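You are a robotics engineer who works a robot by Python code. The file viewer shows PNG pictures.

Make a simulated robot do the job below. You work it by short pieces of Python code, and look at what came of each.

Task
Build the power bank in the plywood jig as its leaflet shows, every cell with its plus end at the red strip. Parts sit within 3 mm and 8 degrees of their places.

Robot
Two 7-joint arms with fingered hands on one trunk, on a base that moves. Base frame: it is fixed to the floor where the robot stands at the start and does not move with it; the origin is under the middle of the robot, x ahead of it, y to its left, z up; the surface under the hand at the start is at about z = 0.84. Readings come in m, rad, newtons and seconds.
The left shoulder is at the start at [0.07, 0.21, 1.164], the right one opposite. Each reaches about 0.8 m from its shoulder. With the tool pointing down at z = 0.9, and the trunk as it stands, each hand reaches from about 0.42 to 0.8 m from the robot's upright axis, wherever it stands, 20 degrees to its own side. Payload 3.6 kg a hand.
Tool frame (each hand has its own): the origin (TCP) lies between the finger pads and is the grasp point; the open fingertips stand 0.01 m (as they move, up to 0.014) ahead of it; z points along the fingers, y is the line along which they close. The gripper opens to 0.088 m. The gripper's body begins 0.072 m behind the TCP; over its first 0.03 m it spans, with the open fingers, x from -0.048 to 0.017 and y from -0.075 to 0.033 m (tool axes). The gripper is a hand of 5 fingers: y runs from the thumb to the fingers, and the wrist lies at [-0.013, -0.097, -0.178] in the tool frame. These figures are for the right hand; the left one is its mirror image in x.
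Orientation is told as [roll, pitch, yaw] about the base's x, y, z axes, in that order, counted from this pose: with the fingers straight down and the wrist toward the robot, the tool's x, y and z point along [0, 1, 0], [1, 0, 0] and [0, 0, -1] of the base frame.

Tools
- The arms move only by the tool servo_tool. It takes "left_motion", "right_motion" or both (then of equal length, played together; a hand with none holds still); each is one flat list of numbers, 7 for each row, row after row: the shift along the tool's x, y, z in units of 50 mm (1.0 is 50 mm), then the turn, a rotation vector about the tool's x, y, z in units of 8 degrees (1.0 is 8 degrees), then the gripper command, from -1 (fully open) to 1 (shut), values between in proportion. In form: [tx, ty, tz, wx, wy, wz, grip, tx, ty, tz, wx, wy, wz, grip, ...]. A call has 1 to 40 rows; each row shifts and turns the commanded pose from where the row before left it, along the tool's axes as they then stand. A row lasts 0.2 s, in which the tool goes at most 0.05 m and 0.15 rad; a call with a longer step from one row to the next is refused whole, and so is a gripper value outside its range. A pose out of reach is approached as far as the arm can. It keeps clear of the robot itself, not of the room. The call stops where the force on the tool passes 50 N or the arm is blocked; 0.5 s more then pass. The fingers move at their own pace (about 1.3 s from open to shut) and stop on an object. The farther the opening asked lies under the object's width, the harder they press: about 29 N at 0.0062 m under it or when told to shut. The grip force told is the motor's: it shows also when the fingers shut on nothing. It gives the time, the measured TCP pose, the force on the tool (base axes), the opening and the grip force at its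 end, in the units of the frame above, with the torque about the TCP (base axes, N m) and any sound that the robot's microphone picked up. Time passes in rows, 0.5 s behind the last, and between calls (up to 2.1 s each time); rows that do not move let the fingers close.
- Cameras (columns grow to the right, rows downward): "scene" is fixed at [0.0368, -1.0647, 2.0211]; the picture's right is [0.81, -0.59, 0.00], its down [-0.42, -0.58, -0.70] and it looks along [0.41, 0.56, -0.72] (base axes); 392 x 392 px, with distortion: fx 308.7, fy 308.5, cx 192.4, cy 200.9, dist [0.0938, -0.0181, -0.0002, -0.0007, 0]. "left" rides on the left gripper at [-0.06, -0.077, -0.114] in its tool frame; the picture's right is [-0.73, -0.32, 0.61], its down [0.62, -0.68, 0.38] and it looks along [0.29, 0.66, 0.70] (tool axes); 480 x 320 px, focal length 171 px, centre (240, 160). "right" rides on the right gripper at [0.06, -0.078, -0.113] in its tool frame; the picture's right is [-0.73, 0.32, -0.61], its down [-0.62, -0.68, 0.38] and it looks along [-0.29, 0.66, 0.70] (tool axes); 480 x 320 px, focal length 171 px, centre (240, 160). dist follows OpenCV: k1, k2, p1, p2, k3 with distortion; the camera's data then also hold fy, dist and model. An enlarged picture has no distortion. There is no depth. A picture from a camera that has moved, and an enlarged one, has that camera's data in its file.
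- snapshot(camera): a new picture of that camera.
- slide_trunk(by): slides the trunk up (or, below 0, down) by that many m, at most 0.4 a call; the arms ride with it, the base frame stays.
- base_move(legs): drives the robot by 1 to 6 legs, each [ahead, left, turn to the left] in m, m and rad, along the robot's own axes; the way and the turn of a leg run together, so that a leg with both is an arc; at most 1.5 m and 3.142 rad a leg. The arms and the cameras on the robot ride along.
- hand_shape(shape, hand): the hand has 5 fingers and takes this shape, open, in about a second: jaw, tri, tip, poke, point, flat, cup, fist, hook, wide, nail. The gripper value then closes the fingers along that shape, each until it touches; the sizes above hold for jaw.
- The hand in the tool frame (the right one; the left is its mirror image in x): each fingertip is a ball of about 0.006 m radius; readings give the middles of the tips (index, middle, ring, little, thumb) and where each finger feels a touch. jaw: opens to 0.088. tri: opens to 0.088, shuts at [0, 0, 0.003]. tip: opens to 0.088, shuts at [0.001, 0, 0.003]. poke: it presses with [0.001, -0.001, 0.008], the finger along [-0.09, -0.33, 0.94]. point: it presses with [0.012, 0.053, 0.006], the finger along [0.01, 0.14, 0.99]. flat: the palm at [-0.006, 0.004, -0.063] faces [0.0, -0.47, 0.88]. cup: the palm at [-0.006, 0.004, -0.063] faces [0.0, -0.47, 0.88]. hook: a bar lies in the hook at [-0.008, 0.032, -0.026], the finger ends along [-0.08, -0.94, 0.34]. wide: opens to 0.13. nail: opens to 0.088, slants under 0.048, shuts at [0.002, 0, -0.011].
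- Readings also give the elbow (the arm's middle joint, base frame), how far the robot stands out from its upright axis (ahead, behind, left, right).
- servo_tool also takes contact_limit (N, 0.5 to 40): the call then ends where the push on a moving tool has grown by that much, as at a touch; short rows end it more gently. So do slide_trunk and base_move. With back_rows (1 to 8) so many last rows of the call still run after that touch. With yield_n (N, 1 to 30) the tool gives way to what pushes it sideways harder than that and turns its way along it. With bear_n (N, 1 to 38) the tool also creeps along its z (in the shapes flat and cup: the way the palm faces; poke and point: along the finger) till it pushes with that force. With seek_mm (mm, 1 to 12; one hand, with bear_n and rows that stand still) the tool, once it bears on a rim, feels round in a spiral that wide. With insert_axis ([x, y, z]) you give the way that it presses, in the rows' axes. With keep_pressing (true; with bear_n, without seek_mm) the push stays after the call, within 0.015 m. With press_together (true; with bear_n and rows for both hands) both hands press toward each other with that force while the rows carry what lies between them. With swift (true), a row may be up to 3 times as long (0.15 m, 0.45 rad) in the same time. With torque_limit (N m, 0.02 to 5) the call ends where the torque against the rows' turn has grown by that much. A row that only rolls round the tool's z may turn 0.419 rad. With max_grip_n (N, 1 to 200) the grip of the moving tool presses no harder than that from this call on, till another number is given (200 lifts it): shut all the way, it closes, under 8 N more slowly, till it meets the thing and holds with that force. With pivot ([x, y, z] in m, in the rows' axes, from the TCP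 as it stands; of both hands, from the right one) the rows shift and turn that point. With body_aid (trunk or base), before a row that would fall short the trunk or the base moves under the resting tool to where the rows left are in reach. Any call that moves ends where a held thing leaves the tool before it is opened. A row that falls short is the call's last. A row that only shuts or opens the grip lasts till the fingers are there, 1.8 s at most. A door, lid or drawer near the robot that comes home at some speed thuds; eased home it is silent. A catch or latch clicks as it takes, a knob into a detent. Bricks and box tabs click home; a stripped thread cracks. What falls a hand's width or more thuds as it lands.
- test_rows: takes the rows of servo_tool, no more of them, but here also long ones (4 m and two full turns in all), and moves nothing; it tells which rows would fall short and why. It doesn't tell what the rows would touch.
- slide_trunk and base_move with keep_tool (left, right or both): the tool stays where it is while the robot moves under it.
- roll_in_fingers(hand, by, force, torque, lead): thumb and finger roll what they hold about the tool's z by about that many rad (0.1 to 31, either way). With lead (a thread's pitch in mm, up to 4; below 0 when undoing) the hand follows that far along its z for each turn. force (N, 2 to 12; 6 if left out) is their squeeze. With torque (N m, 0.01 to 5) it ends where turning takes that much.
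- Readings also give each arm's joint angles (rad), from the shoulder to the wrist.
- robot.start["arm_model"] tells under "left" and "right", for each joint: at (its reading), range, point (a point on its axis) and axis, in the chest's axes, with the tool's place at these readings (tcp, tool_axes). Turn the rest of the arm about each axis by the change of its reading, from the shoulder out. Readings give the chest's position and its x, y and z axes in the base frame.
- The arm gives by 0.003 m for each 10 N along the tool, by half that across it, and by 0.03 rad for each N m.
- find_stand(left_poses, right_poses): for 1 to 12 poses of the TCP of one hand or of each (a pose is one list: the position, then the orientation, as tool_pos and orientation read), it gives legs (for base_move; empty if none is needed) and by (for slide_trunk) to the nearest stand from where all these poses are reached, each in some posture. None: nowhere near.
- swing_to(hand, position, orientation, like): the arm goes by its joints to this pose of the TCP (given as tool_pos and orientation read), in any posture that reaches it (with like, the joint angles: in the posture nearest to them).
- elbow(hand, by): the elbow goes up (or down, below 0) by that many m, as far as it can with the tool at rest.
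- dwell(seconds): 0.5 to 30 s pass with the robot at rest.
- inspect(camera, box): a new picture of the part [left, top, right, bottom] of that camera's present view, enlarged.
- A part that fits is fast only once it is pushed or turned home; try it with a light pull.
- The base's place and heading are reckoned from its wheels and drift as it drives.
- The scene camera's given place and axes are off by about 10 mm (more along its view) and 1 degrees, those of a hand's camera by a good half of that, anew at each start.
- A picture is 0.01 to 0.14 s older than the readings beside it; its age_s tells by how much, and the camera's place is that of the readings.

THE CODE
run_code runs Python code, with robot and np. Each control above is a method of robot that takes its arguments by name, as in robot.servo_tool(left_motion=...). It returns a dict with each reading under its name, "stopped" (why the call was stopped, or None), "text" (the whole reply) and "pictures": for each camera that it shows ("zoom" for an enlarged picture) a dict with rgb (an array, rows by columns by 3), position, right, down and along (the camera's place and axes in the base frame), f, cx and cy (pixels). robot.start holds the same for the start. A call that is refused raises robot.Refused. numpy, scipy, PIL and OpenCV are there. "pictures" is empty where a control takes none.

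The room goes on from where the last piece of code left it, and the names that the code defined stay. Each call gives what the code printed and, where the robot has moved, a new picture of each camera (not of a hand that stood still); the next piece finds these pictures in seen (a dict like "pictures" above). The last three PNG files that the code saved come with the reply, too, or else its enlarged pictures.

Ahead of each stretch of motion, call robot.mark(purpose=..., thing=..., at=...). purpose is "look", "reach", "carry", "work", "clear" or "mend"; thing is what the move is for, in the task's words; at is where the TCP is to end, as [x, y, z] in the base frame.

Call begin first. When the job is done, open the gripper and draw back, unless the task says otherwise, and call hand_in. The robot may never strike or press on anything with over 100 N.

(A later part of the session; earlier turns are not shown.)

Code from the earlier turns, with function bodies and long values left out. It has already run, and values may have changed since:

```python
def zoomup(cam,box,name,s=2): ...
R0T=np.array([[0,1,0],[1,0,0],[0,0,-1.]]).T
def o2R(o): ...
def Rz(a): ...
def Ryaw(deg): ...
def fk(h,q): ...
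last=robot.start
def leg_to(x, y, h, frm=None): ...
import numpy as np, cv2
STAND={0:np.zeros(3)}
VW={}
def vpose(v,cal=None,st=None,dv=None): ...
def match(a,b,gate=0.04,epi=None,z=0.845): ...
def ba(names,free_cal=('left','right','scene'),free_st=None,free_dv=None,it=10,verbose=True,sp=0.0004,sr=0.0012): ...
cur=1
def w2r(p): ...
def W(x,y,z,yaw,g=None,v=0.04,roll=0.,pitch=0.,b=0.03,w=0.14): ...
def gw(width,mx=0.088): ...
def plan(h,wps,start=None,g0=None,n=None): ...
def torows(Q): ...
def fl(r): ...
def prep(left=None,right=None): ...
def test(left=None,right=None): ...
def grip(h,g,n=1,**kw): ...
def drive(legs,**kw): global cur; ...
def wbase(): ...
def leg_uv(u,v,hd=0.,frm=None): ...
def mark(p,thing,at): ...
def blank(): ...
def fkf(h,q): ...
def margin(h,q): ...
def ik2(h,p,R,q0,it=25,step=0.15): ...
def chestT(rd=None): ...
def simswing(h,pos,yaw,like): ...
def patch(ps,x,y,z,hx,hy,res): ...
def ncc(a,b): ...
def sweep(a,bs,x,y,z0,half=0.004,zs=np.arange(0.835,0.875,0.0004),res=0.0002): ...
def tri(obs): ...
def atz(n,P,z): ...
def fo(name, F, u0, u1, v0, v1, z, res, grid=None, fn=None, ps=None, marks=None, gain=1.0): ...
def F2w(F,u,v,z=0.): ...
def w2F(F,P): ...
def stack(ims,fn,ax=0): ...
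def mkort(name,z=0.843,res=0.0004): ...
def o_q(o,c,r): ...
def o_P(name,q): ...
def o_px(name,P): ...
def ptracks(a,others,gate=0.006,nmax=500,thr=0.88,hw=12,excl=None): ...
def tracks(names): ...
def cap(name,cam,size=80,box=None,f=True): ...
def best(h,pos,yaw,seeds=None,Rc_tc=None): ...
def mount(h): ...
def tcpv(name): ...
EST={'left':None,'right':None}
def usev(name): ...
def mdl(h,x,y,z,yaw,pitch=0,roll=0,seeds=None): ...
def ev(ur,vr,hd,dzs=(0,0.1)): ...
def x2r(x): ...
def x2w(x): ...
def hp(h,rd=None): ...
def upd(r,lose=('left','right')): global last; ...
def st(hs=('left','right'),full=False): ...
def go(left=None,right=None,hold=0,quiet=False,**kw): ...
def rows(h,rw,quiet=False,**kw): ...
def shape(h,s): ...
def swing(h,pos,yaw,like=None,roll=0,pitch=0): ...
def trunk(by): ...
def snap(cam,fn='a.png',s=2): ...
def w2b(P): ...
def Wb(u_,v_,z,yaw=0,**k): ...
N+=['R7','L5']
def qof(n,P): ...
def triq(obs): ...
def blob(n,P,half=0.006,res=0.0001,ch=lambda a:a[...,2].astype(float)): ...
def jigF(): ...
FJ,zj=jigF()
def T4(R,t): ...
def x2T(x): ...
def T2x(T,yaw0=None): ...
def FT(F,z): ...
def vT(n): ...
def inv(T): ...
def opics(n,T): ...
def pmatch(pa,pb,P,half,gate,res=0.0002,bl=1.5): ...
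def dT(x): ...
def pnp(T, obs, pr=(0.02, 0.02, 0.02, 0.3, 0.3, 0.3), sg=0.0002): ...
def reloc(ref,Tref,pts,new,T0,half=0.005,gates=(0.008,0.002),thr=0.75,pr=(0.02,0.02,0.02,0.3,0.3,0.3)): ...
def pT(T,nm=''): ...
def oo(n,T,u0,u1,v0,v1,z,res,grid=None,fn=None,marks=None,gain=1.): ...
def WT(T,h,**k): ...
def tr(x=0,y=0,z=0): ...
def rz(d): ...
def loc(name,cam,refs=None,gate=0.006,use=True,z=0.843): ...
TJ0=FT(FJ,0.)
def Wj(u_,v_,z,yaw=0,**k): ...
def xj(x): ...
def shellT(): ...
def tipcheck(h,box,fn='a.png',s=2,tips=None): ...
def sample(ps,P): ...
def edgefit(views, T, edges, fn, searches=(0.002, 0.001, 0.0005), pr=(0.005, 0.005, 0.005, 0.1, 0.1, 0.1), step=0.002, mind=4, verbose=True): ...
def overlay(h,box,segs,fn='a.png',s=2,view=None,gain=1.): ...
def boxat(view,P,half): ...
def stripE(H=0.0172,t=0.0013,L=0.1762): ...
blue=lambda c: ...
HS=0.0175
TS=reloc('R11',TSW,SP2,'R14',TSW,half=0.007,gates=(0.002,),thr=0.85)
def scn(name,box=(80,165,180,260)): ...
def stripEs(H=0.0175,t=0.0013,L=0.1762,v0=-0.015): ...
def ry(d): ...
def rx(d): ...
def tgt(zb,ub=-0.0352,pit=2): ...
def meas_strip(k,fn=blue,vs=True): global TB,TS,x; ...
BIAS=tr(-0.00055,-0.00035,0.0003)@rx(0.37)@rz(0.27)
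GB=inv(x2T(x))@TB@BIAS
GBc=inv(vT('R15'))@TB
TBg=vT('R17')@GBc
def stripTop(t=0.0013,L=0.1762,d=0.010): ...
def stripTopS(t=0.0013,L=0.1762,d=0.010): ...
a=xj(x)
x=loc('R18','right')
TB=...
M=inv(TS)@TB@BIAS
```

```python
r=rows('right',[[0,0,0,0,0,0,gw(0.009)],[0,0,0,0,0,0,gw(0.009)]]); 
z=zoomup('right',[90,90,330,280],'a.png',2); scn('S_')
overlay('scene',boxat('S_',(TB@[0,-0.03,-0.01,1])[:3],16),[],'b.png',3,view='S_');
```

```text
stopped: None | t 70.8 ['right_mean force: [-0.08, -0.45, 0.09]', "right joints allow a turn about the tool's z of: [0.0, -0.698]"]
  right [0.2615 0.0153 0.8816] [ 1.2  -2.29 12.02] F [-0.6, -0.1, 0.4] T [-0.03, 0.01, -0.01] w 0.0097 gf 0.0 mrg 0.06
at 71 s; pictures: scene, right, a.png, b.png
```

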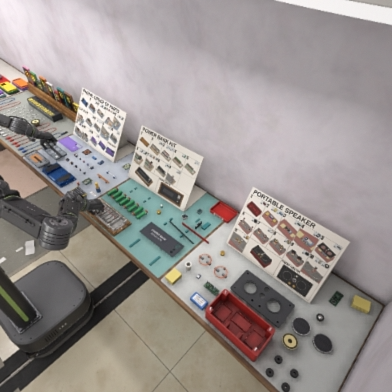

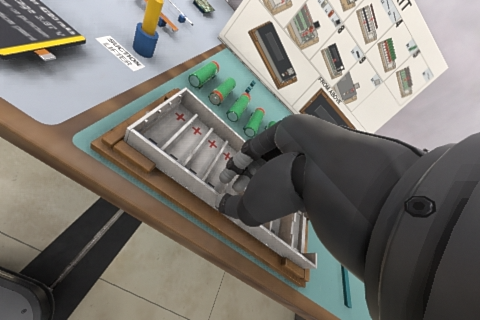

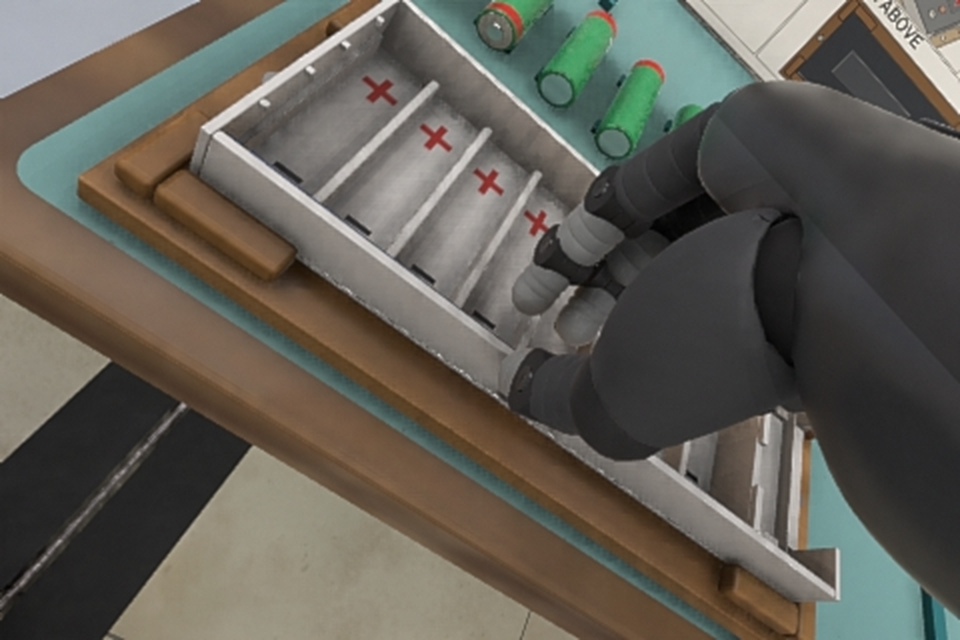

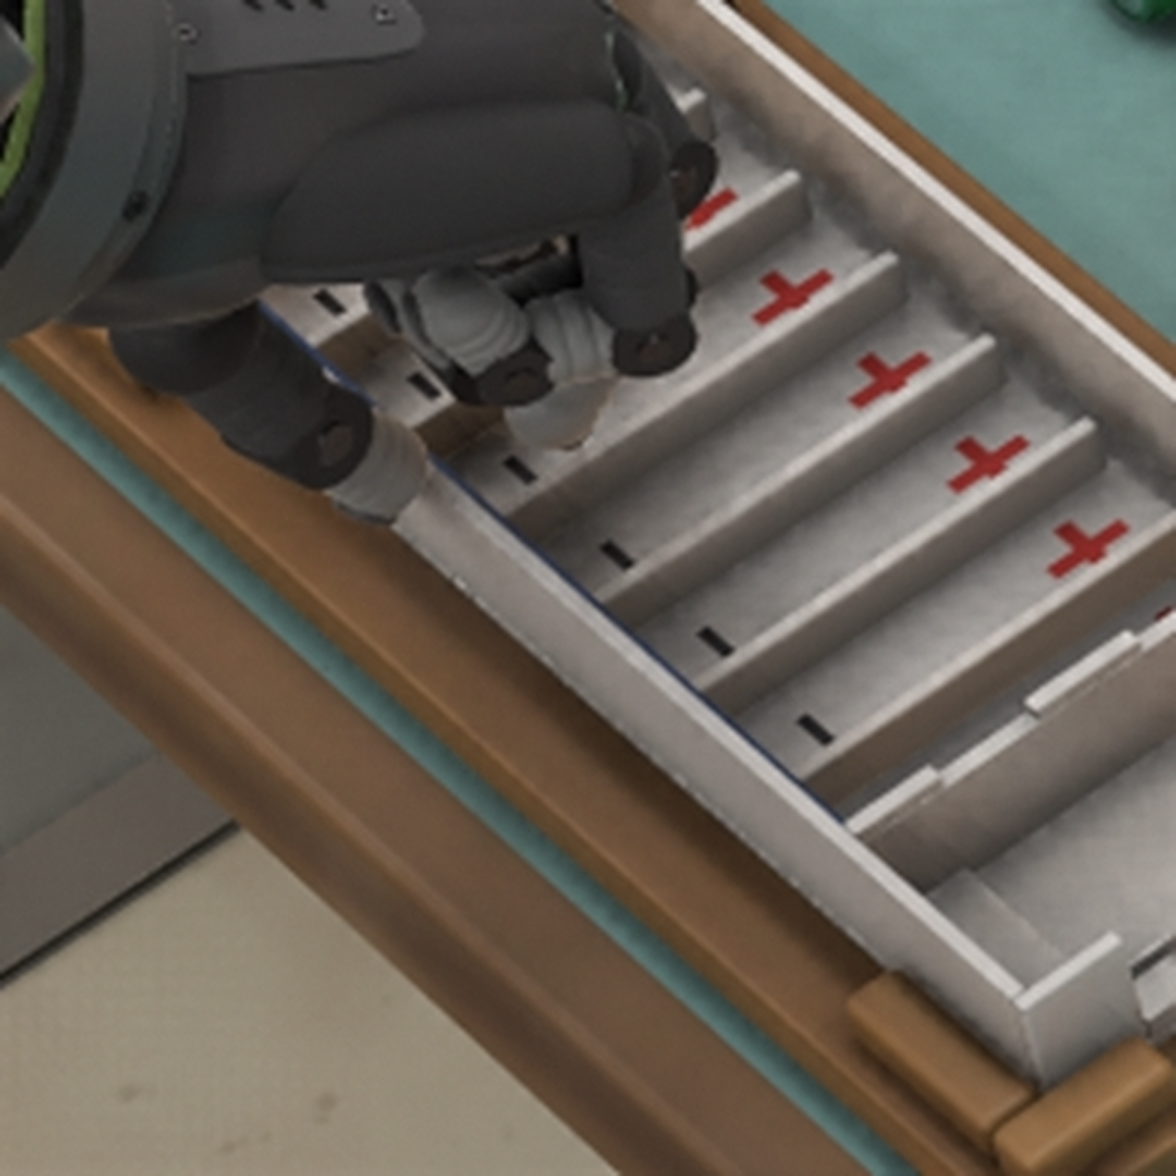

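```python
x=loc('R19','right')
stack([oo(n,TS,-0.045,-0.022,-0.08,0.115,0.023,0.00014,0.005,gain=1.5) for n in ['R19','S_','R11']],'a.png',0)
for n in ['R19','S_','R11']: print(n,(inv(TS)@np.r_[vpose(VW[n])[1],1])[:3])
z=zoomup('right',[130,115,210,168],'b.png',2)
```

```text
R19 tracks (142, 808) dv [-0.31  0.26 -1.25 -0.35  0.8   0.41]
  view-cmd mm/deg [ 0.09  1.42 -0.31  0.19  0.01  0.36]  view-read [-0.01 -1.48 -1.22  0.01  0.1   0.1 ]
R19 [-0.1143  0.0693  0.1466]
S_ [-0.4552 -1.0088  1.1745]
R11 [-0.0255  0.0312  0.2166]
at 71 s; pictures: a.png, b.png
```

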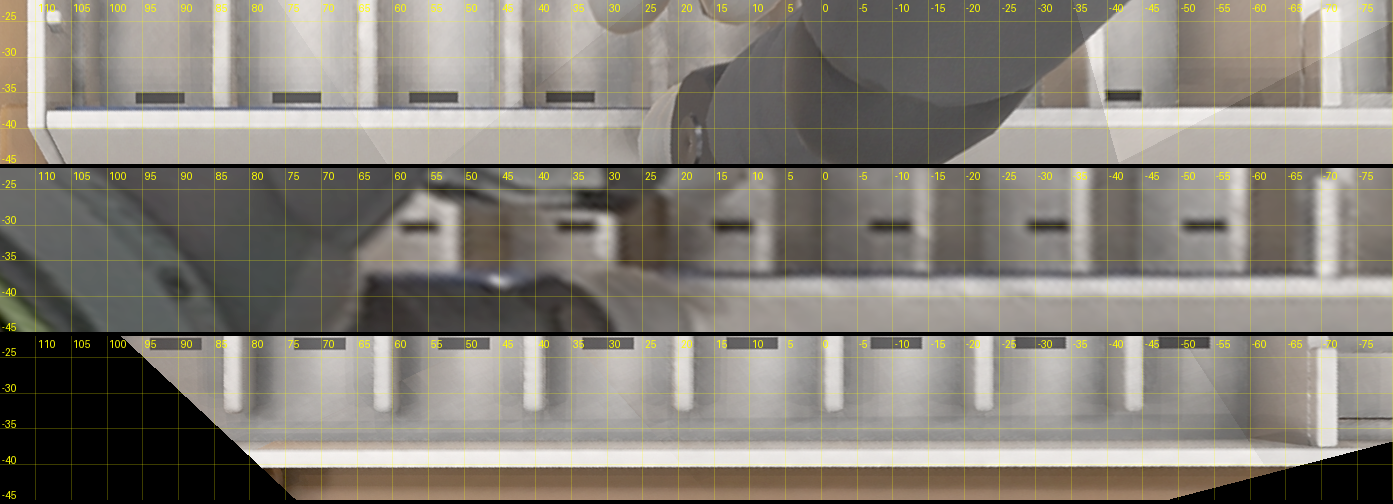

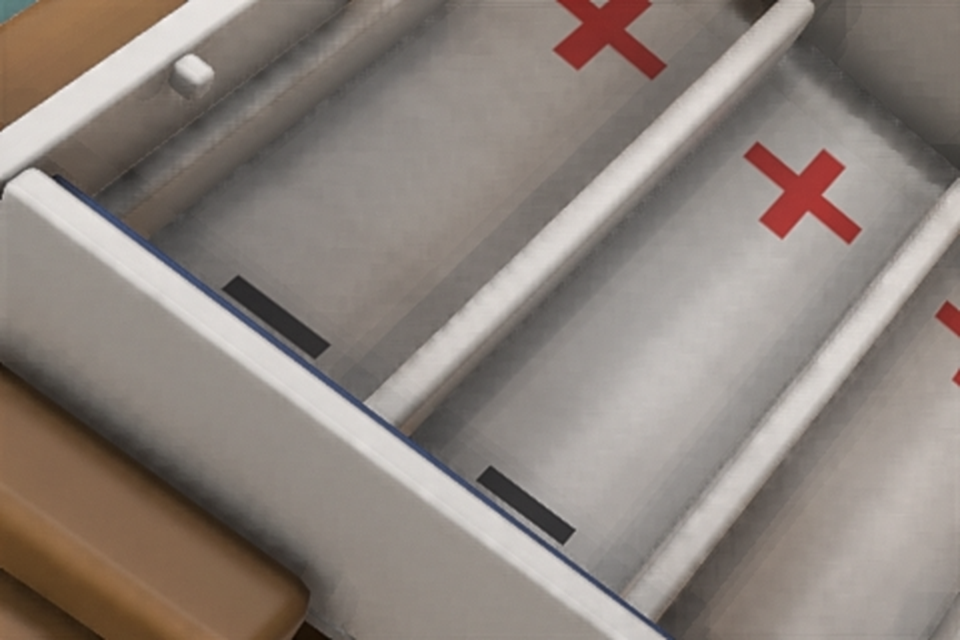

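```python
print(last['right_fingertips']); ft=np.array(last['right_fingertips'])[:2].mean(0)
EST['right']=x; Tt=x2T(x); print('fingers in shell',(inv(TS)@Tt@np.r_[ft,1])[:3])
def place_pt(Tt,pt,Pw,R=None):
    R=Tt[:3,:3] if R is None else R; return T4(R,np.array(Pw)[:3]-R@np.array(pt))
Rt=Ryaw(np.degrees(FJ[2]))
mark('work','blue strip',(TS@[-0.042,0.02,0.027,1])[:3])
go(right=[WT(place_pt(Tt,ft,TS@[-0.0316,0.0196,0.029,1],Rt),'right',v=0.005)],quiet=True)
r=go(right=[WT(place_pt(Tt,ft,TS@[-0.0316,0.0196,0.019,1],Rt),'right',v=0.002)],contact_limit=8)
x=loc('R20','right'); print('fingers in shell',(inv(TS)@x2T(x)@np.r_[np.array(last['right_fingertips'])[:2].mean(0),1])[:3])
z=zoomup('right',[170,150,260,220],'a.png',2); scn('S_')
overlay('scene',boxat('S_',(TS@[-0.035,0.01,0.02,1])[:3],11),[],'b.png',2,view='S_');
```

```text
[[0.008, 0.0098, 0.0041], [-0.0078, 0.0107, 0.0026], [-0.0207, -0.0065, -0.0473], [-0.031, -0.0071, -0.0518], [0.0005, -0.0108, 0.0027]]
fingers in shell [-0.0238  0.0221  0.0297]
stopped: None | t 74.2 ['right_touch: [[0.0064, 0.0068, 0.0025], [-0.0066, 0.0072, 0.004], -, -, -]', 'heard: snap', "right joints allow a turn about the tool's z of: [0.524, -4.363]"]
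  right [0.256  0.01   0.8736] [-0.11 -0.11 10.42] F [1.9, -0.4, 0.9] T [-0.02, -0.01, 0.0] w 0.0107 gf 0.0 mrg 0.06 
  err mm/deg right [ 1.75 -0.4   3.51 -0.11 -0.11 -0.1 ]
R20 tracks (118, 787) dv [ 0.51 -0.47 -0.83 -2.13 -0.2   1.51]
  view-cmd mm/deg [ 1.51  0.1   1.53 -0.06 -0.01 -0.03]  view-read [-0.24  0.5  -1.98  0.05  0.1   0.07]
fingers in shell [-0.0282  0.0195  0.0202]
at 74 s; pictures: scene, right, a.png, b.png
```

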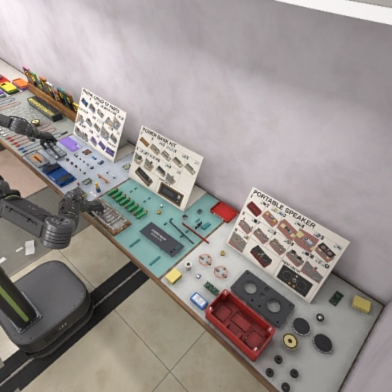

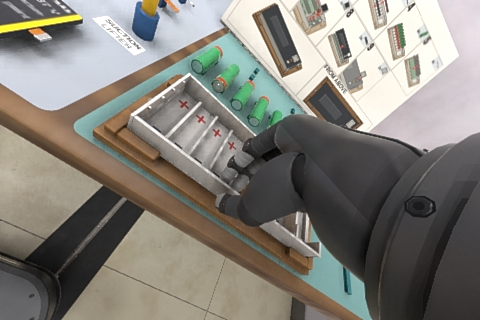

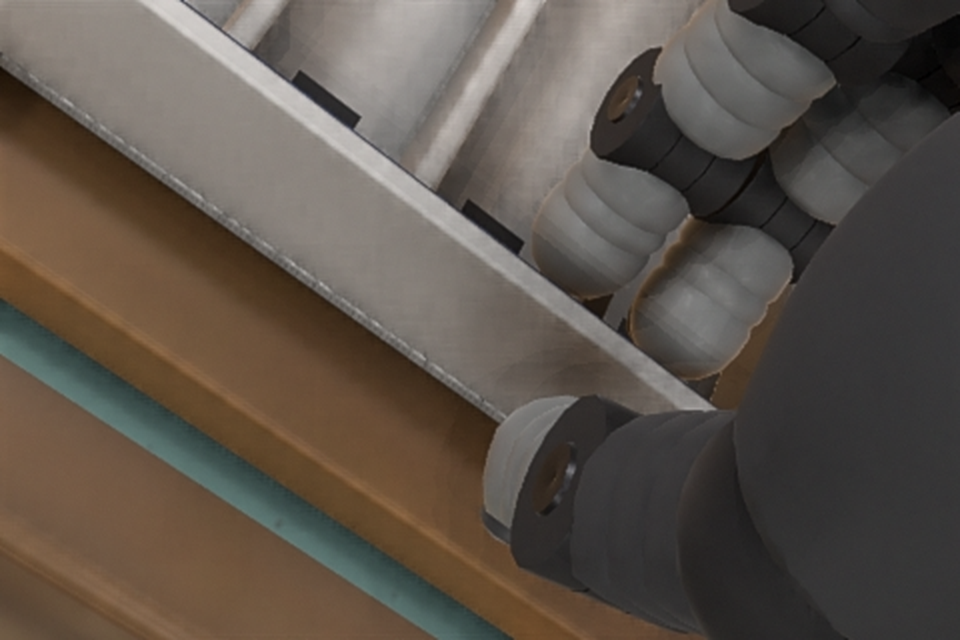

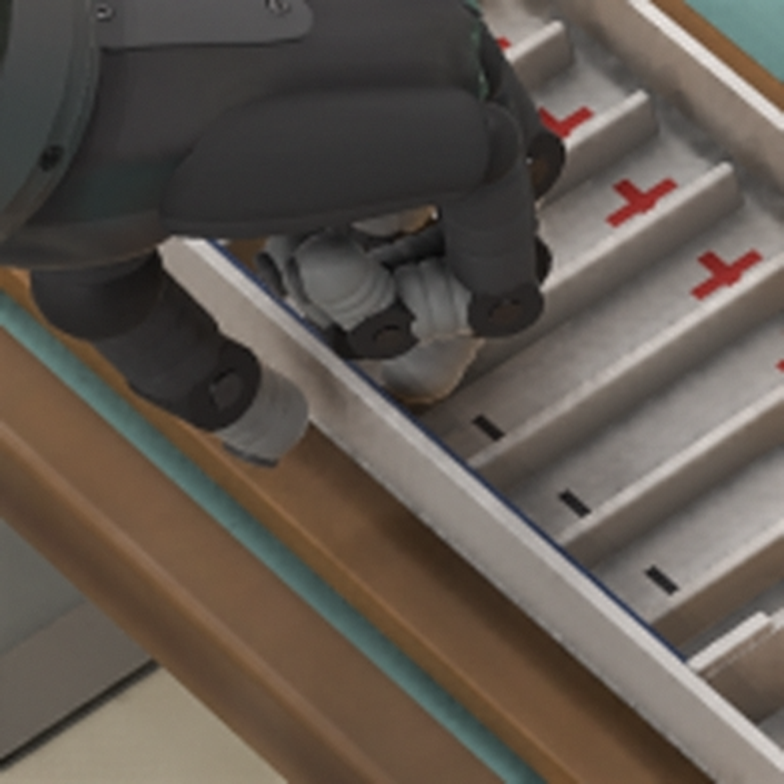

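```python
print('base in jig frame',w2F(FJ,np.r_[wbase()[:2],0]),np.degrees(wbase()[2]-FJ[2]))
# check the model against the real joints
b=wbase(); xx=hp('right'); d=Rz(-b[2])@(xx[:3]-np.r_[b[:2],0]); print(d,mdl('right',d[0],d[1],d[2],np.degrees(xx[5]-b[2])),last['right_joint angles'], fk('right',last['right_joint angles'])[0]-[0.012,0.014,-1.173],last['chest position'],last['trunk travel left (down, up)'])
PS=[('rpick',0.2235,-0.3945,0.856,0,0),('rplace',0.036,0.02,0.88,180,0),('rhov',0.036,0.02,0.91,180,0),
    ('c1',0.122,0.119,0.855,90,0),('c8',0.122,-0.115,0.855,90,0),('f2',0.122,0.085,0.855,-90,12),('f7',0.122,-0.082,0.855,-90,12),('s1',0,0.097,0.88,90,0),('s8',0,-0.06,0.88,90,0)]
print([p[0] for p in PS])
for ur,vr,hd in [(-0.36,0.12,0),(-0.34,0.13,0),(-0.34,0.16,0),(-0.36,0.10,10),(-0.35,0.07,15),(-0.38,0.05,15),(-0.38,0.0,20)]:
    print(ur,vr,hd,ev(ur,vr,hd,(0,0.06,0.12)))
```

```text
base in jig frame [-0.419   0.2515  0.    ] 0.7027226018747913
[ 0.3744 -0.2362  0.8701] (array([ 1.3598,  1.3125, -1.9126,  2.4868,  0.4102, -1.1571,  1.5073]), np.float64(0.026448311958068516)) [1.389, 1.456, -1.991, 2.449, 0.391, -0.981, 1.433] [ 0.3673 -0.2725  0.8581] [-0.1547, 0.2085, 1.176] [-0.708, 0.232]
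['rpick', 'rplace', 'rhov', 'c1', 'c8', 'f2', 'f7', 's1', 's8']
-0.36 0.12 0 [[71, 81, 60], [8, 12, 14], [6, 10, 13], [71, 74, 76], [47, 53, 56], [13, 10, 12], [14, 14, 15], [37, 47, 56], [35, 45, 59]]
-0.34 0.13 0 [[70, 83, 71], [11, 15, 17], [9, 13, 16], [73, 71, 72], [49, 56, 60], [6, 3, 4], [13, 13, 14], [29, 39, 54], [28, 39, 53]]
-0.34 0.16 0 [[74, 78, 43], [10, 14, 17], [8, 12, 16], [71, 73, 74], [44, 51, 54], [6, 2, 4], [11, 13, 14], [27, 37, 51], [32, 42, 56]]
-0.36 0.1 10 [[82, 95, 91], [13, 17, 19], [10, 15, 18], [71, 69, 71], [56, 65, 68], [1, -2, 0], [9, 8, 10], [25, 36, 50], [22, 33, 47]]
-0.35 0.07 15 [[95, 107, 114], [16, 20, 23], [14, 18, 22], [66, 64, 65], [64, 73, 71], [-5, -9, -9], [0, -2, 0], [19, 30, 45], [11, 23, 38]]
-0.38 0.05 15 [[87, 99, 107], [12, 16, 19], [10, 15, 18], [70, 69, 71], [63, 72, 71], [4, 1, 2], [6, 4, 6], [32, 43, 57], [21, 32, 46]]
-0.38 0.0 20 [[91, 102, 113], [15, 18, 21], [12, 17, 20], [67, 66, 67], [66, 77, 78], [2, 0, 1], [-2, -4, -2], [34, 45, 59], [15, 26, 41]]
at 74 s; pictures: none, as the robot has not moved
```

```python
def leg_j(u_,v_,hd=0.,frm=None):
    p=F2w(FJ,u_,v_); return leg_to(p[0],p[1],FJ[2]+np.radians(hd),wbase() if frm is None else frm)
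mark('reach','red strip',F2w(FJ,0.2235,-0.3945,0.857))
trunk(0.06)
r=drive([leg_j(-0.355,0.125)])
def locstand(names_cams,gate=0.02):
    ns=[]
    for n,c in names_cams:
        cap(n,c); ns.append(n)
        if n not in N: N.append(n)
    for n in ns: ptracks(n,N,gate=gate,nmax=250)
    ba(N,it=8,verbose=0,c0=30,free_cal=(),free_st=[cur],free_dv=ns)
    for n in ns: mkort(n); print(n,ptracks(n,N,gate=0.004))
    ba(N,it=4,verbose=0,c0=3,free_cal=(),free_st=[cur],free_dv=ns); print('stand',np.round(STAND[cur]*1e3,1),[np.round(VW[n]['dv']*1e3,1) for n in ns],'base in jig',w2F(FJ,np.r_[wbase()[:2],0])[:2],np.degrees(wbase()[2]-FJ[2]).round(2))
N=[n for n in N if n not in ('R8','R9','R15','R16','R17','R18','R20')]
locstand([('R21','right'),('L6','left')]); snap('left','b.png'); snap('right','a.png')
test(right=[Wj(0.2235,-0.3945,0.90,0),Wj(0.2235,-0.3945,0.856,0)]);
test(right=[Wj(0.2235,-0.3945,0.90,0),Wj(0.13,-0.15,0.93,90),Wj(0.036,0.02,0.92,180),Wj(0.036,0.02,0.875,180)]);
```

```text
stopped: None | t 75.7 ['left_touch: [[0.0014, 0.0042, -0.0051], -, -, -, [0.0011, -0.0103, -0.0052]]']
  left [0.2525 0.5272 1.0232] [-0.8  -1.66 11.45] F [-0.4, 0.1, -0.2] T [0.02, -0.04, 0.01] w 0.0083 gf 5.0 mrg 0.22 
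  right [0.2555 0.011  0.9327] [ 0.4  -0.29 10.42] F [1.1, -0.6, -0.1] T [0.01, 0.01, 0.01] w 0.0101 gf 0.1 mrg 0.07 
stopped: None | t 77.5 ['left_touch: [[0.0006, 0.0039, -0.0056], -, -, -, [0.0002, -0.01, -0.0049]]']
  left [0.3431 0.4082 1.0236] [-0.57 -1.32 10.99] F [0.4, 0.6, -0.2] T [0.01, 0.04, 0.0] w 0.0082 gf 5.0 mrg 0.26 
  right [ 0.3433 -0.1085  0.9294] [0.8  0.06 9.9 ] F [-0.4, -0.2, -0.7] T [0.02, -0.01, 0.0] w 0.0101 gf 0.0 mrg 0.01 
R21 (39, 66)
L6 (103, 157)
stand [-14.3   2.9 -31. ] [array([ 0.3, -0.5, -1.9,  2. ,  1.8, -0.7]), array([-0.3,  0.5,  0.3,  1.4, -0.3, -0.7])] base in jig [-0.3534  0.127 ] 0.02
rows 12 every row is in reach
right fingertips at the last pose, as now bent (base frame): [[0.624, -0.319, 0.856], [0.628, -0.332, 0.857], [0.614, -0.349, 0.906], [0.615, -0.359, 0.912], [0.605, -0.33, 0.858]]
rows 33 every row is in reach
right fingertips at the last pose, as now bent (base frame): [[0.335, 0.028, 0.874], [0.331, 0.041, 0.875], [0.345, 0.059, 0.924], [0.343, 0.069, 0.93], [0.354, 0.039, 0.876]]
at 78 s; pictures: scene, right, left, b.png, a.png
```

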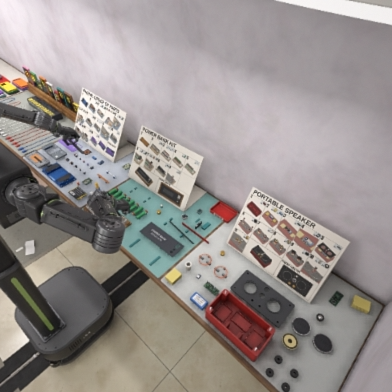

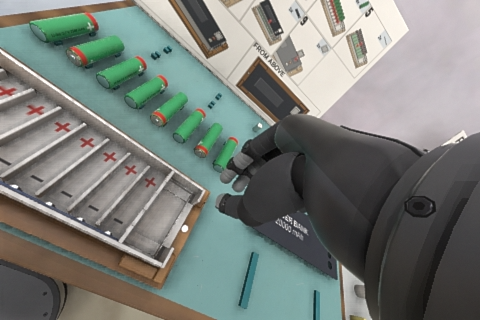

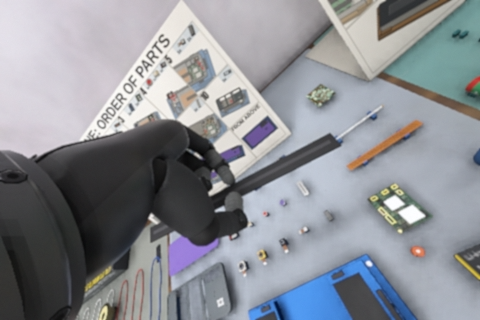

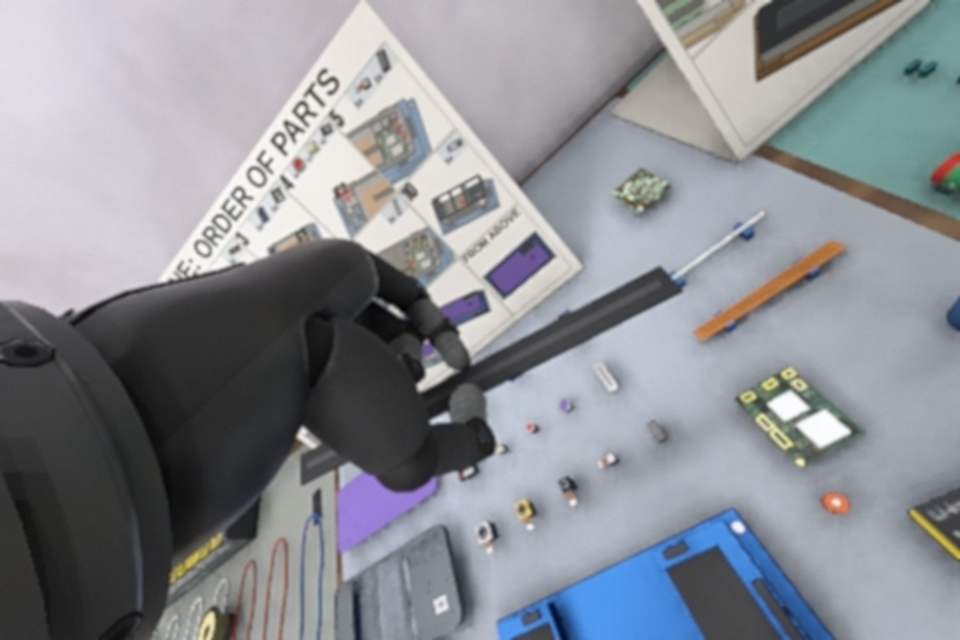

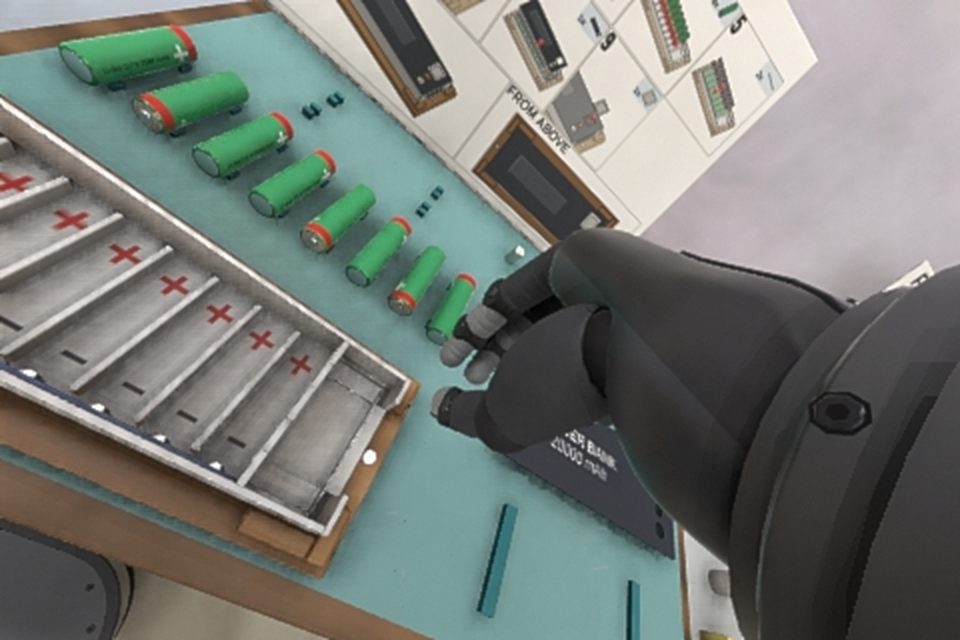

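```python
BL,BW,BT=0.1775,0.0137,0.0016
def pixray(view,u,v):
    R,C=vpose(VW[view]); d=R@np.array([(u-240)/171.1,(v-160)/171.1,1]); return C,d/np.linalg.norm(d)
def levT(x): return T4(o2R(x[3:6])@R0T.T,x[:3])
cor=[(BW/2,-BL/2,0),(-BW/2,-BL/2,0),(BW/2,BL/2,0),(-BW/2,BL/2,0)]
for view,px in [('L5',[(648,248),(672,270),(311,470),(314,497)]),('L6',[(661,265),(682,289),(301,455),(302,484)])]:
    Tl=levT(tcpv(view)); T_,e=pnp(Tl@tr(0,0,0.006),[(np.array(P),*pixray(view,p[0]/2,p[1]/2)) for P,p in zip(cor,px)],pr=(0.003,0.003,0.002,0.5,0.1,0.1),sg=0.0005); pT(inv(Tl)@T_,view); print(e)
z=zoomup('left',[140,110,350,250],'a.png',2)
```

```text
L5 [-2.6 -0.5  5.4] rpy [ 9.41 -3.37 -0.24]
[0.15 0.09 0.6  0.55]
L6 [-2.7 -1.2  5.4] rpy [13.81 -2.77 -3.75]
[0.4  0.3  0.32 0.29]
at 78 s; pictures: a.png
```

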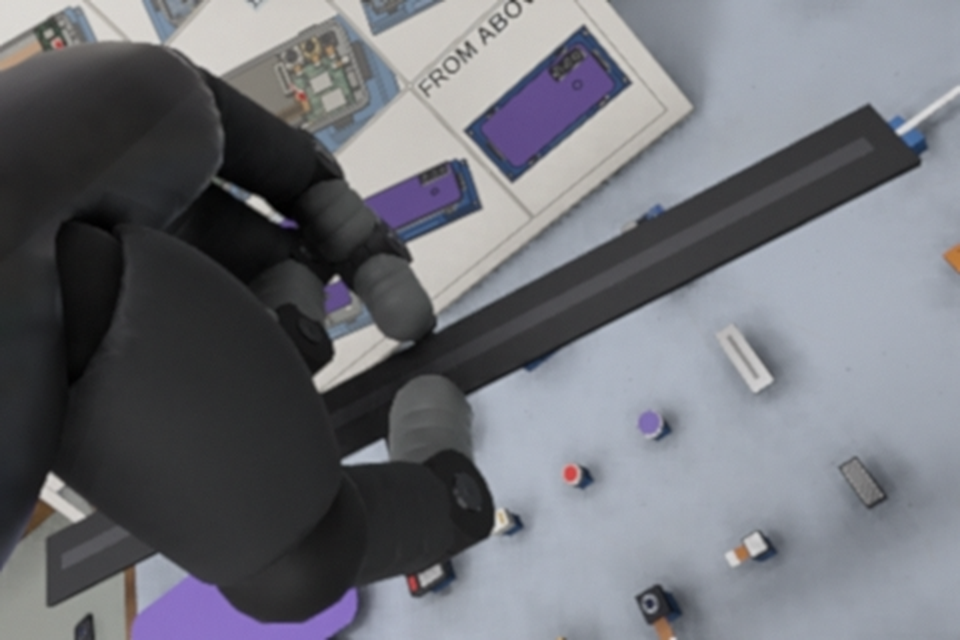

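```python
r=go(right=[Wj(0.20,-0.37,0.925,0,g=gw(0.016),b=0.04,v=0.045),Wj(0.2235,-0.3945,0.885,0,v=0.02)],hold=1)
x=loc('R22','right'); print(xj(x)); snap('right')
stack([oo(n,TJ0,0.15,0.31,-0.50,-0.26,0.856,0.0002,0.01,gain=1.3) for n in ['R22','S2']],'b.png',0)
```

```text
stopped: None | t 81.4 ["right joints allow a turn about the tool's z of: [0.0, 0.0]"]
  right [ 0.5897 -0.3463  0.89  ] [-0.11  0.   10.71] F [-0.3, 0.4, -0.1] T [-0.06, -0.01, -0.02] w 0.0161 gf 0.0 mrg 0.76 
  err mm/deg right [-0.98  2.26  5.   -0.11  0.    0.2 ]
R22 tracks (19, 20) dv [ 0.33 -1.22 -0.79 -1.36  0.23 -0.66]
  view-cmd mm/deg [ 0.46  0.94  3.95 -0.09 -0.11  0.2 ]  view-read [ 1.44 -1.32 -1.05  0.03 -0.11  0.01]
[ 224.12 -393.66  888.95   -0.09   -0.11    0.2 ]
at 81 s; pictures: scene, right, a.png, b.png
```

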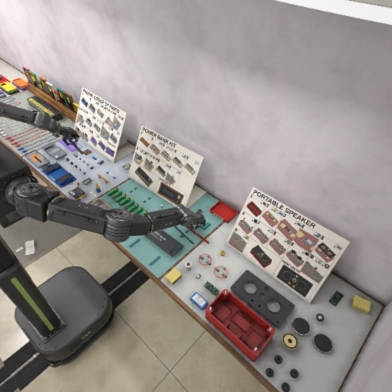

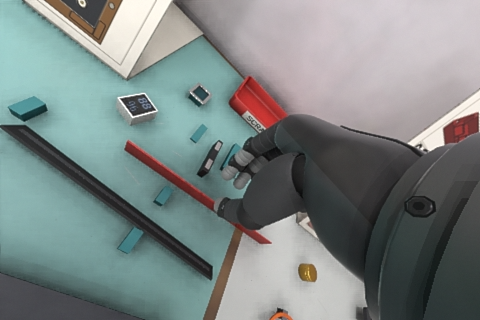

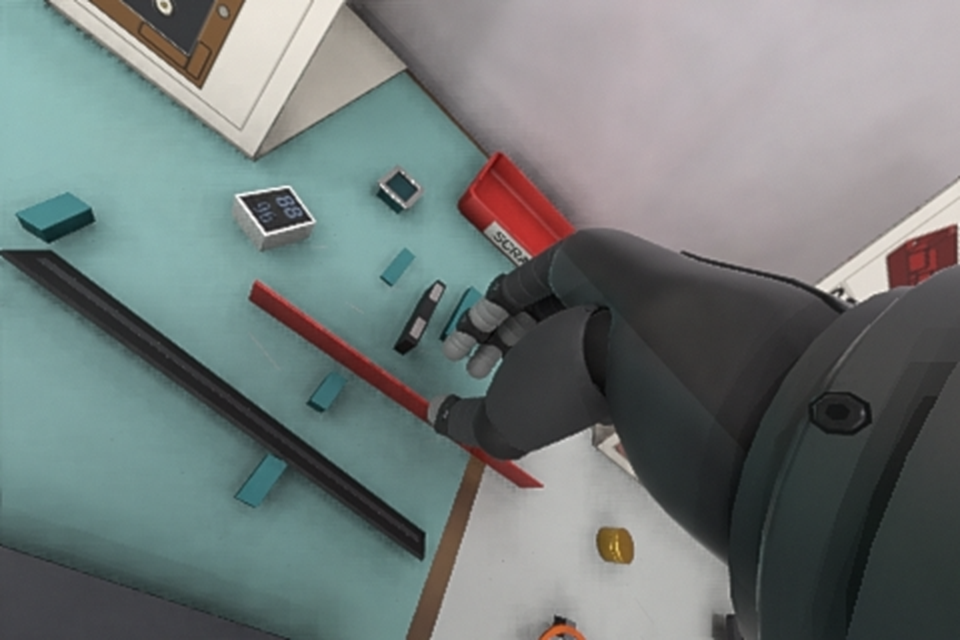

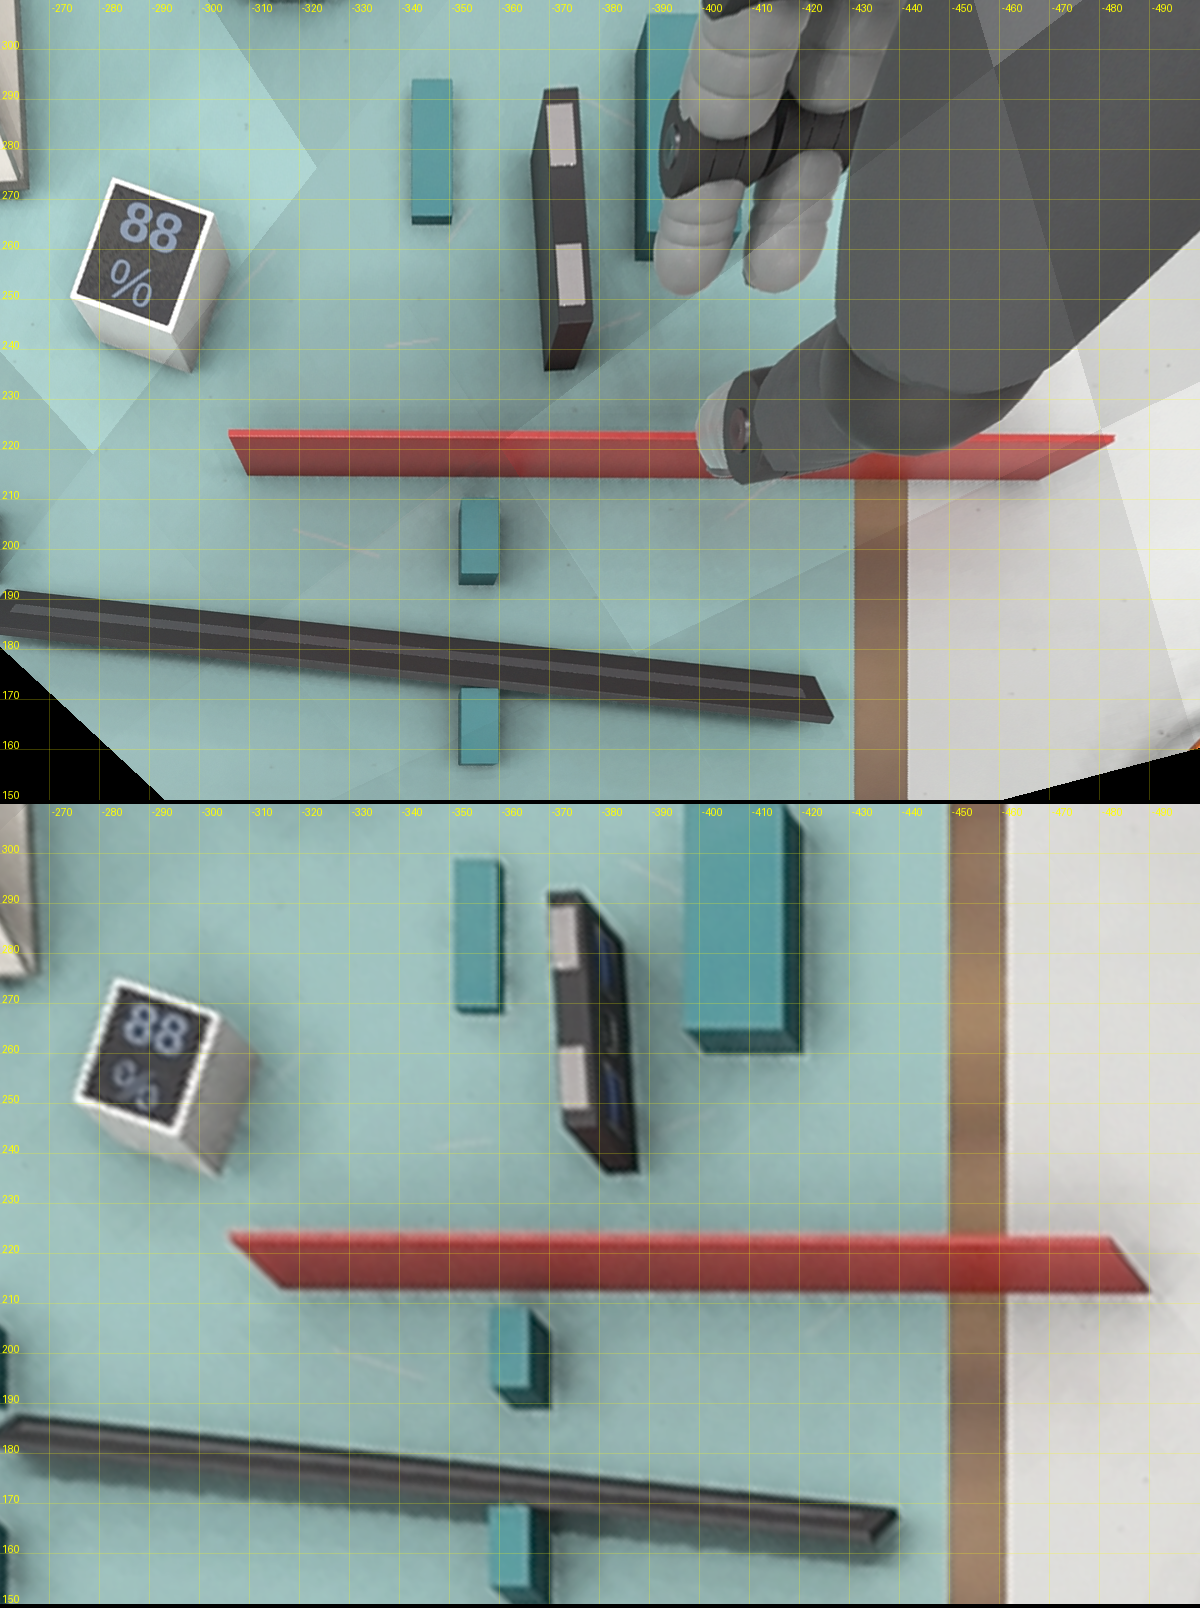

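```python
red=lambda c:(c[...,0]-c[...,1])/(c.sum(-1)+30)*300
TR0=FT((*F2w(FJ,0.2224,-0.394)[:2],FJ[2]+np.radians(-0.3)),0.8565)
EST['right']=x
r=go(right=[Wj(0.2228,-0.394,0.868,-0.3,g=gw(0.012),v=0.01,b=0.004),Wj(0.2228,-0.394,0.8568,-0.3,v=0.005)],hold=1)
x=loc('R23','right'); print(xj(x))
T_=edgefit(['R22','R23'],TR0,stripE(HS),red); pT(inv(TJ0)@T_@BIAS)
z3=zoomup('right',[180,140,290,230],'c.png',2)
```

```text
stopped: None | t 82.9 ["right joints allow a turn about the tool's z of: [0.0, 0.0]"]
  right [ 0.5887 -0.3455  0.8565] [ 0.06  0.06 10.2 ] F [-1.1, 0.9, -0.8] T [-0.01, 0.04, 0.02] w 0.0135 gf 0.0 mrg 0.80 
  err mm/deg right [-1.17  2.73 -0.3   0.06  0.06 -0.02]
R23 tracks (43, 61) dv [ 2.76 -0.32 -0.19 -0.01 -0.98 -0.7 ]
  view-cmd mm/deg [-0.46  0.69 -1.02 -0.08 -0.01 -0.02]  view-read [ 0.71 -2.04 -0.72 -0.14 -0.07 -0.  ]
[ 222.47 -393.24  855.78   -0.08   -0.01   -0.32]
  edges n/med|err|mm [(70, 0.02), (70, 0.02), (20, 0.09), (16, 0.07), (14, 0.03), (14, 0.03)] shift [ 0.32  0.07 -0.16 -0.07  0.15 -0.1 ]
 [ 222.2 -394.3  856.6] rpy [ 0.3   0.15 -0.13]
at 83 s; pictures: scene, right, c.png
```

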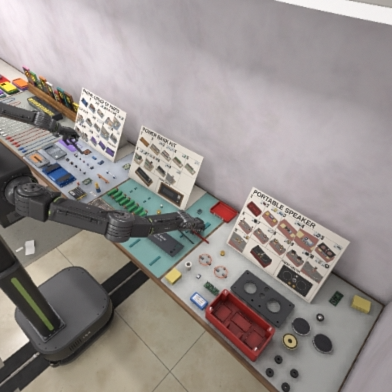

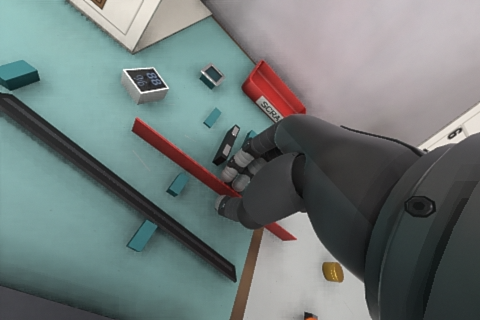

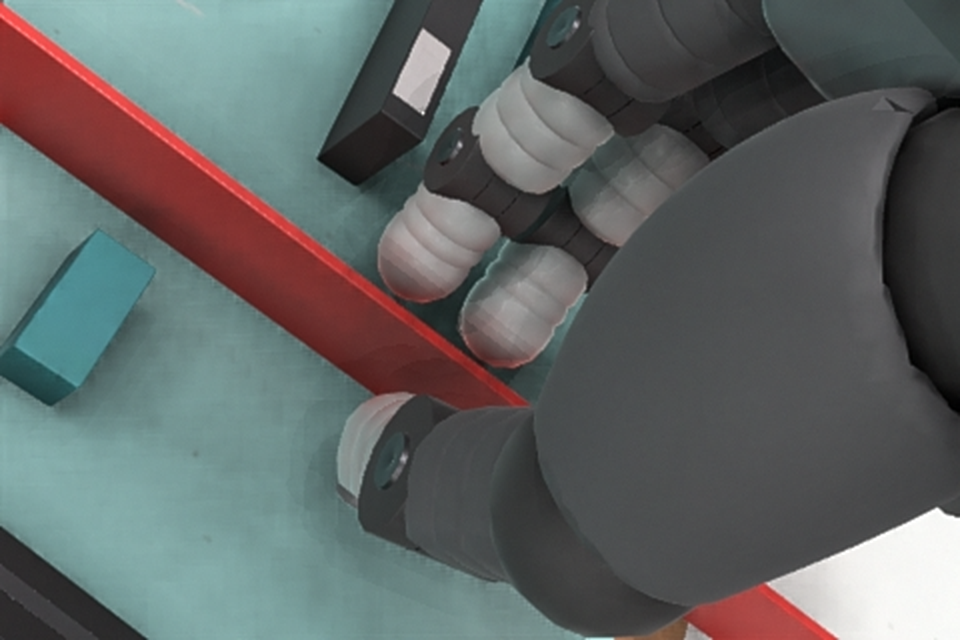

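```python
EST['right']=x
r=grip('right',1,max_grip_n=6)
GB=inv(x2T(x))@TR0@tr(-0.001,0,0)@rz(-1.5)@ry(3)
TSW=shellT(); mark('carry','red strip',F2w(FJ,0.036,0.02,0.88))
def tgtR(zb,ub=0.0353,pit=2): return TS@tr(ub,0.0196,zb)@rz(180)@ry(pit)@tr(0,0,HS)
a=xj(x)
wp=[Wj(a[0]/1e3,a[1]/1e3,0.90,-0.3,v=0.015,b=0.015),Wj(0.13,-0.2,0.93,70,b=0.06),Wj(0.045,0.0,0.92,165,b=0.03),WT(tgtR(0.028,0.0345)@inv(GB),'right',yaw0=190,v=0.015)]
rt=test(right=wp)
if 'every row' in rt['text']:
    go(right=wp,hold=2)
    x=loc('R24','right'); print(xj(x)); snap('right'); st(['right'],True)
```

```text
stopped: None | t 84.2 ['right_mean force: [-0.14, -0.2, 0.32]', 'right_touch: [[0.0074, -0.0022, 0.0036], [-0.0082, -0.0011, 0.0027], -, -, [-0.0005, -0.0047, 0.0021]]', "right joints allow a turn about the tool's z of: [0.0, 0.0]"]
  right [ 0.5888 -0.3455  0.8566] [ 0.06  0.06 10.2 ] F [0.1, -0.1, 0.4] T [-0.02, -0.01, 0.0] w 0.0 gf 5.8 mrg 0.80 
rows 28 every row is in reach
right fingertips at the last pose, as now bent (base frame): [[0.341, 0.027, 0.891], [0.337, 0.041, 0.891], [0.343, 0.056, 0.943], [0.342, 0.065, 0.948], [0.35, 0.036, 0.892]]
stopped: None | t 91.2 ['right_mean force: [0.03, 0.11, -0.29]', 'right_touch: [[0.0071, -0.0009, 0.0018], [-0.008, 0.0002, 0.0042], -, -, [0.0007, -0.004, 0.003]]', "right joints allow a turn about the tool's z of: [1.571, -1.396]"]
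  right [0.327  0.0235 0.8928] [  0.    -1.03 191.55] F [0.1, -0.5, -0.1] T [0.0, 0.04, -0.02] w 0.0 gf 6.3 mrg 0.08 
  err mm/deg right [-0.79  0.26  0.27  0.1  -0.02 -0.35]
R24 tracks (14, 67) dv [ 2.28 -0.14 -1.62 -2.29 -1.26 -2.88]
  view-cmd mm/deg [-0.39  0.67 -0.27  0.1   0.02 -0.51]  view-read [ 0.4   0.41 -0.54  0.01  0.04 -0.16]
[ 32.68  19.79 892.26   0.01  -0.99 180.88]
stopped: None | t 91.2 ['right_mean force: [0.03, 0.11, -0.29]', 'right_touch: [[0.0071, -0.0009, 0.0018], [-0.008, 0.0002, 0.0042], -, -, [0.0007, -0.004, 0.003]]', "right joints allow a turn about the tool's z of: [1.571, -1.396]"]
  right [0.327  0.0235 0.8928] [  0.    -1.03 191.55] F [0.1, -0.5, -0.1] T [0.0, 0.04, -0.02] w 0.0 gf 6.3 mrg 0.08 ([1.607, 0.387, -2.175, 1.587, 2.22, -1.333, -2.243], [0.3646, -0.1632, 1.2328])
at 91 s; pictures: scene, right, a.png
```

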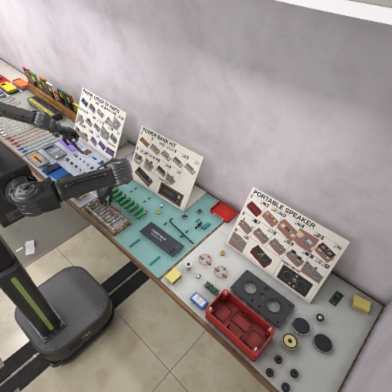

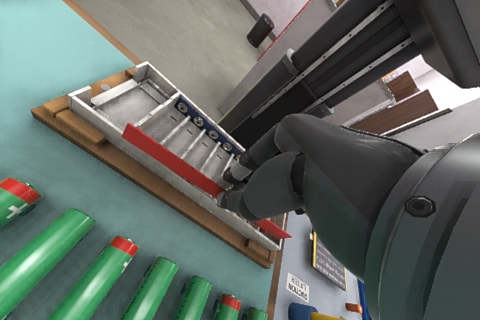

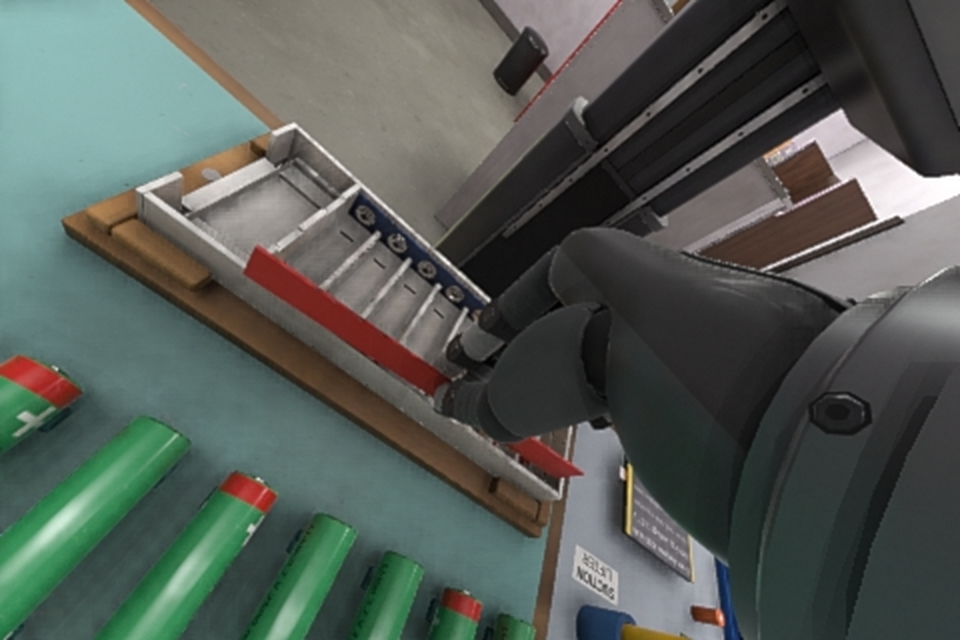

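```python
scn('S_')
TB=edgefit('R24',x2T(x)@GB,stripE(HS),red,searches=(0.004,0.002,0.001,0.0005)); pT(inv(TS)@TB@BIAS@rz(180),'strip in shell')
rim=[[(0.03985,0.1109),(-0.03985,0.1109),(-0.03985,-0.1109),(0.03985,-0.1109),(0.03985,0.1109)],[(0.0375,0.1086),(-0.0375,0.1086),(-0.0375,-0.0693),(0.0375,-0.0693),(0.0375,0.1086)]]
stack([oo(n,TS,-0.045,0.05,-0.125,0.125,0.023,0.0002,0.01,marks=rim) for n in ['R24','S_','R21']],'a.png',0)
overlay('scene',boxat('S_',(TB@[0,0.02,-0.01,1])[:3],20),[(TB,stripE(HS))],'b.png',3,view='S_');
```

```text
edges n/med|err|mm [(35, 0.03), (35, 0.02), (10, 0.13), (8, 0.03), (7, 0.01), (7, 0.04)] shift [-2.01 -0.61 -1.03  3.18  1.59  5.82]
strip in shell [36.2 21.3 44.6] rpy [-3.95 -3.41  5.64]
at 91 s; pictures: a.png, b.png
```

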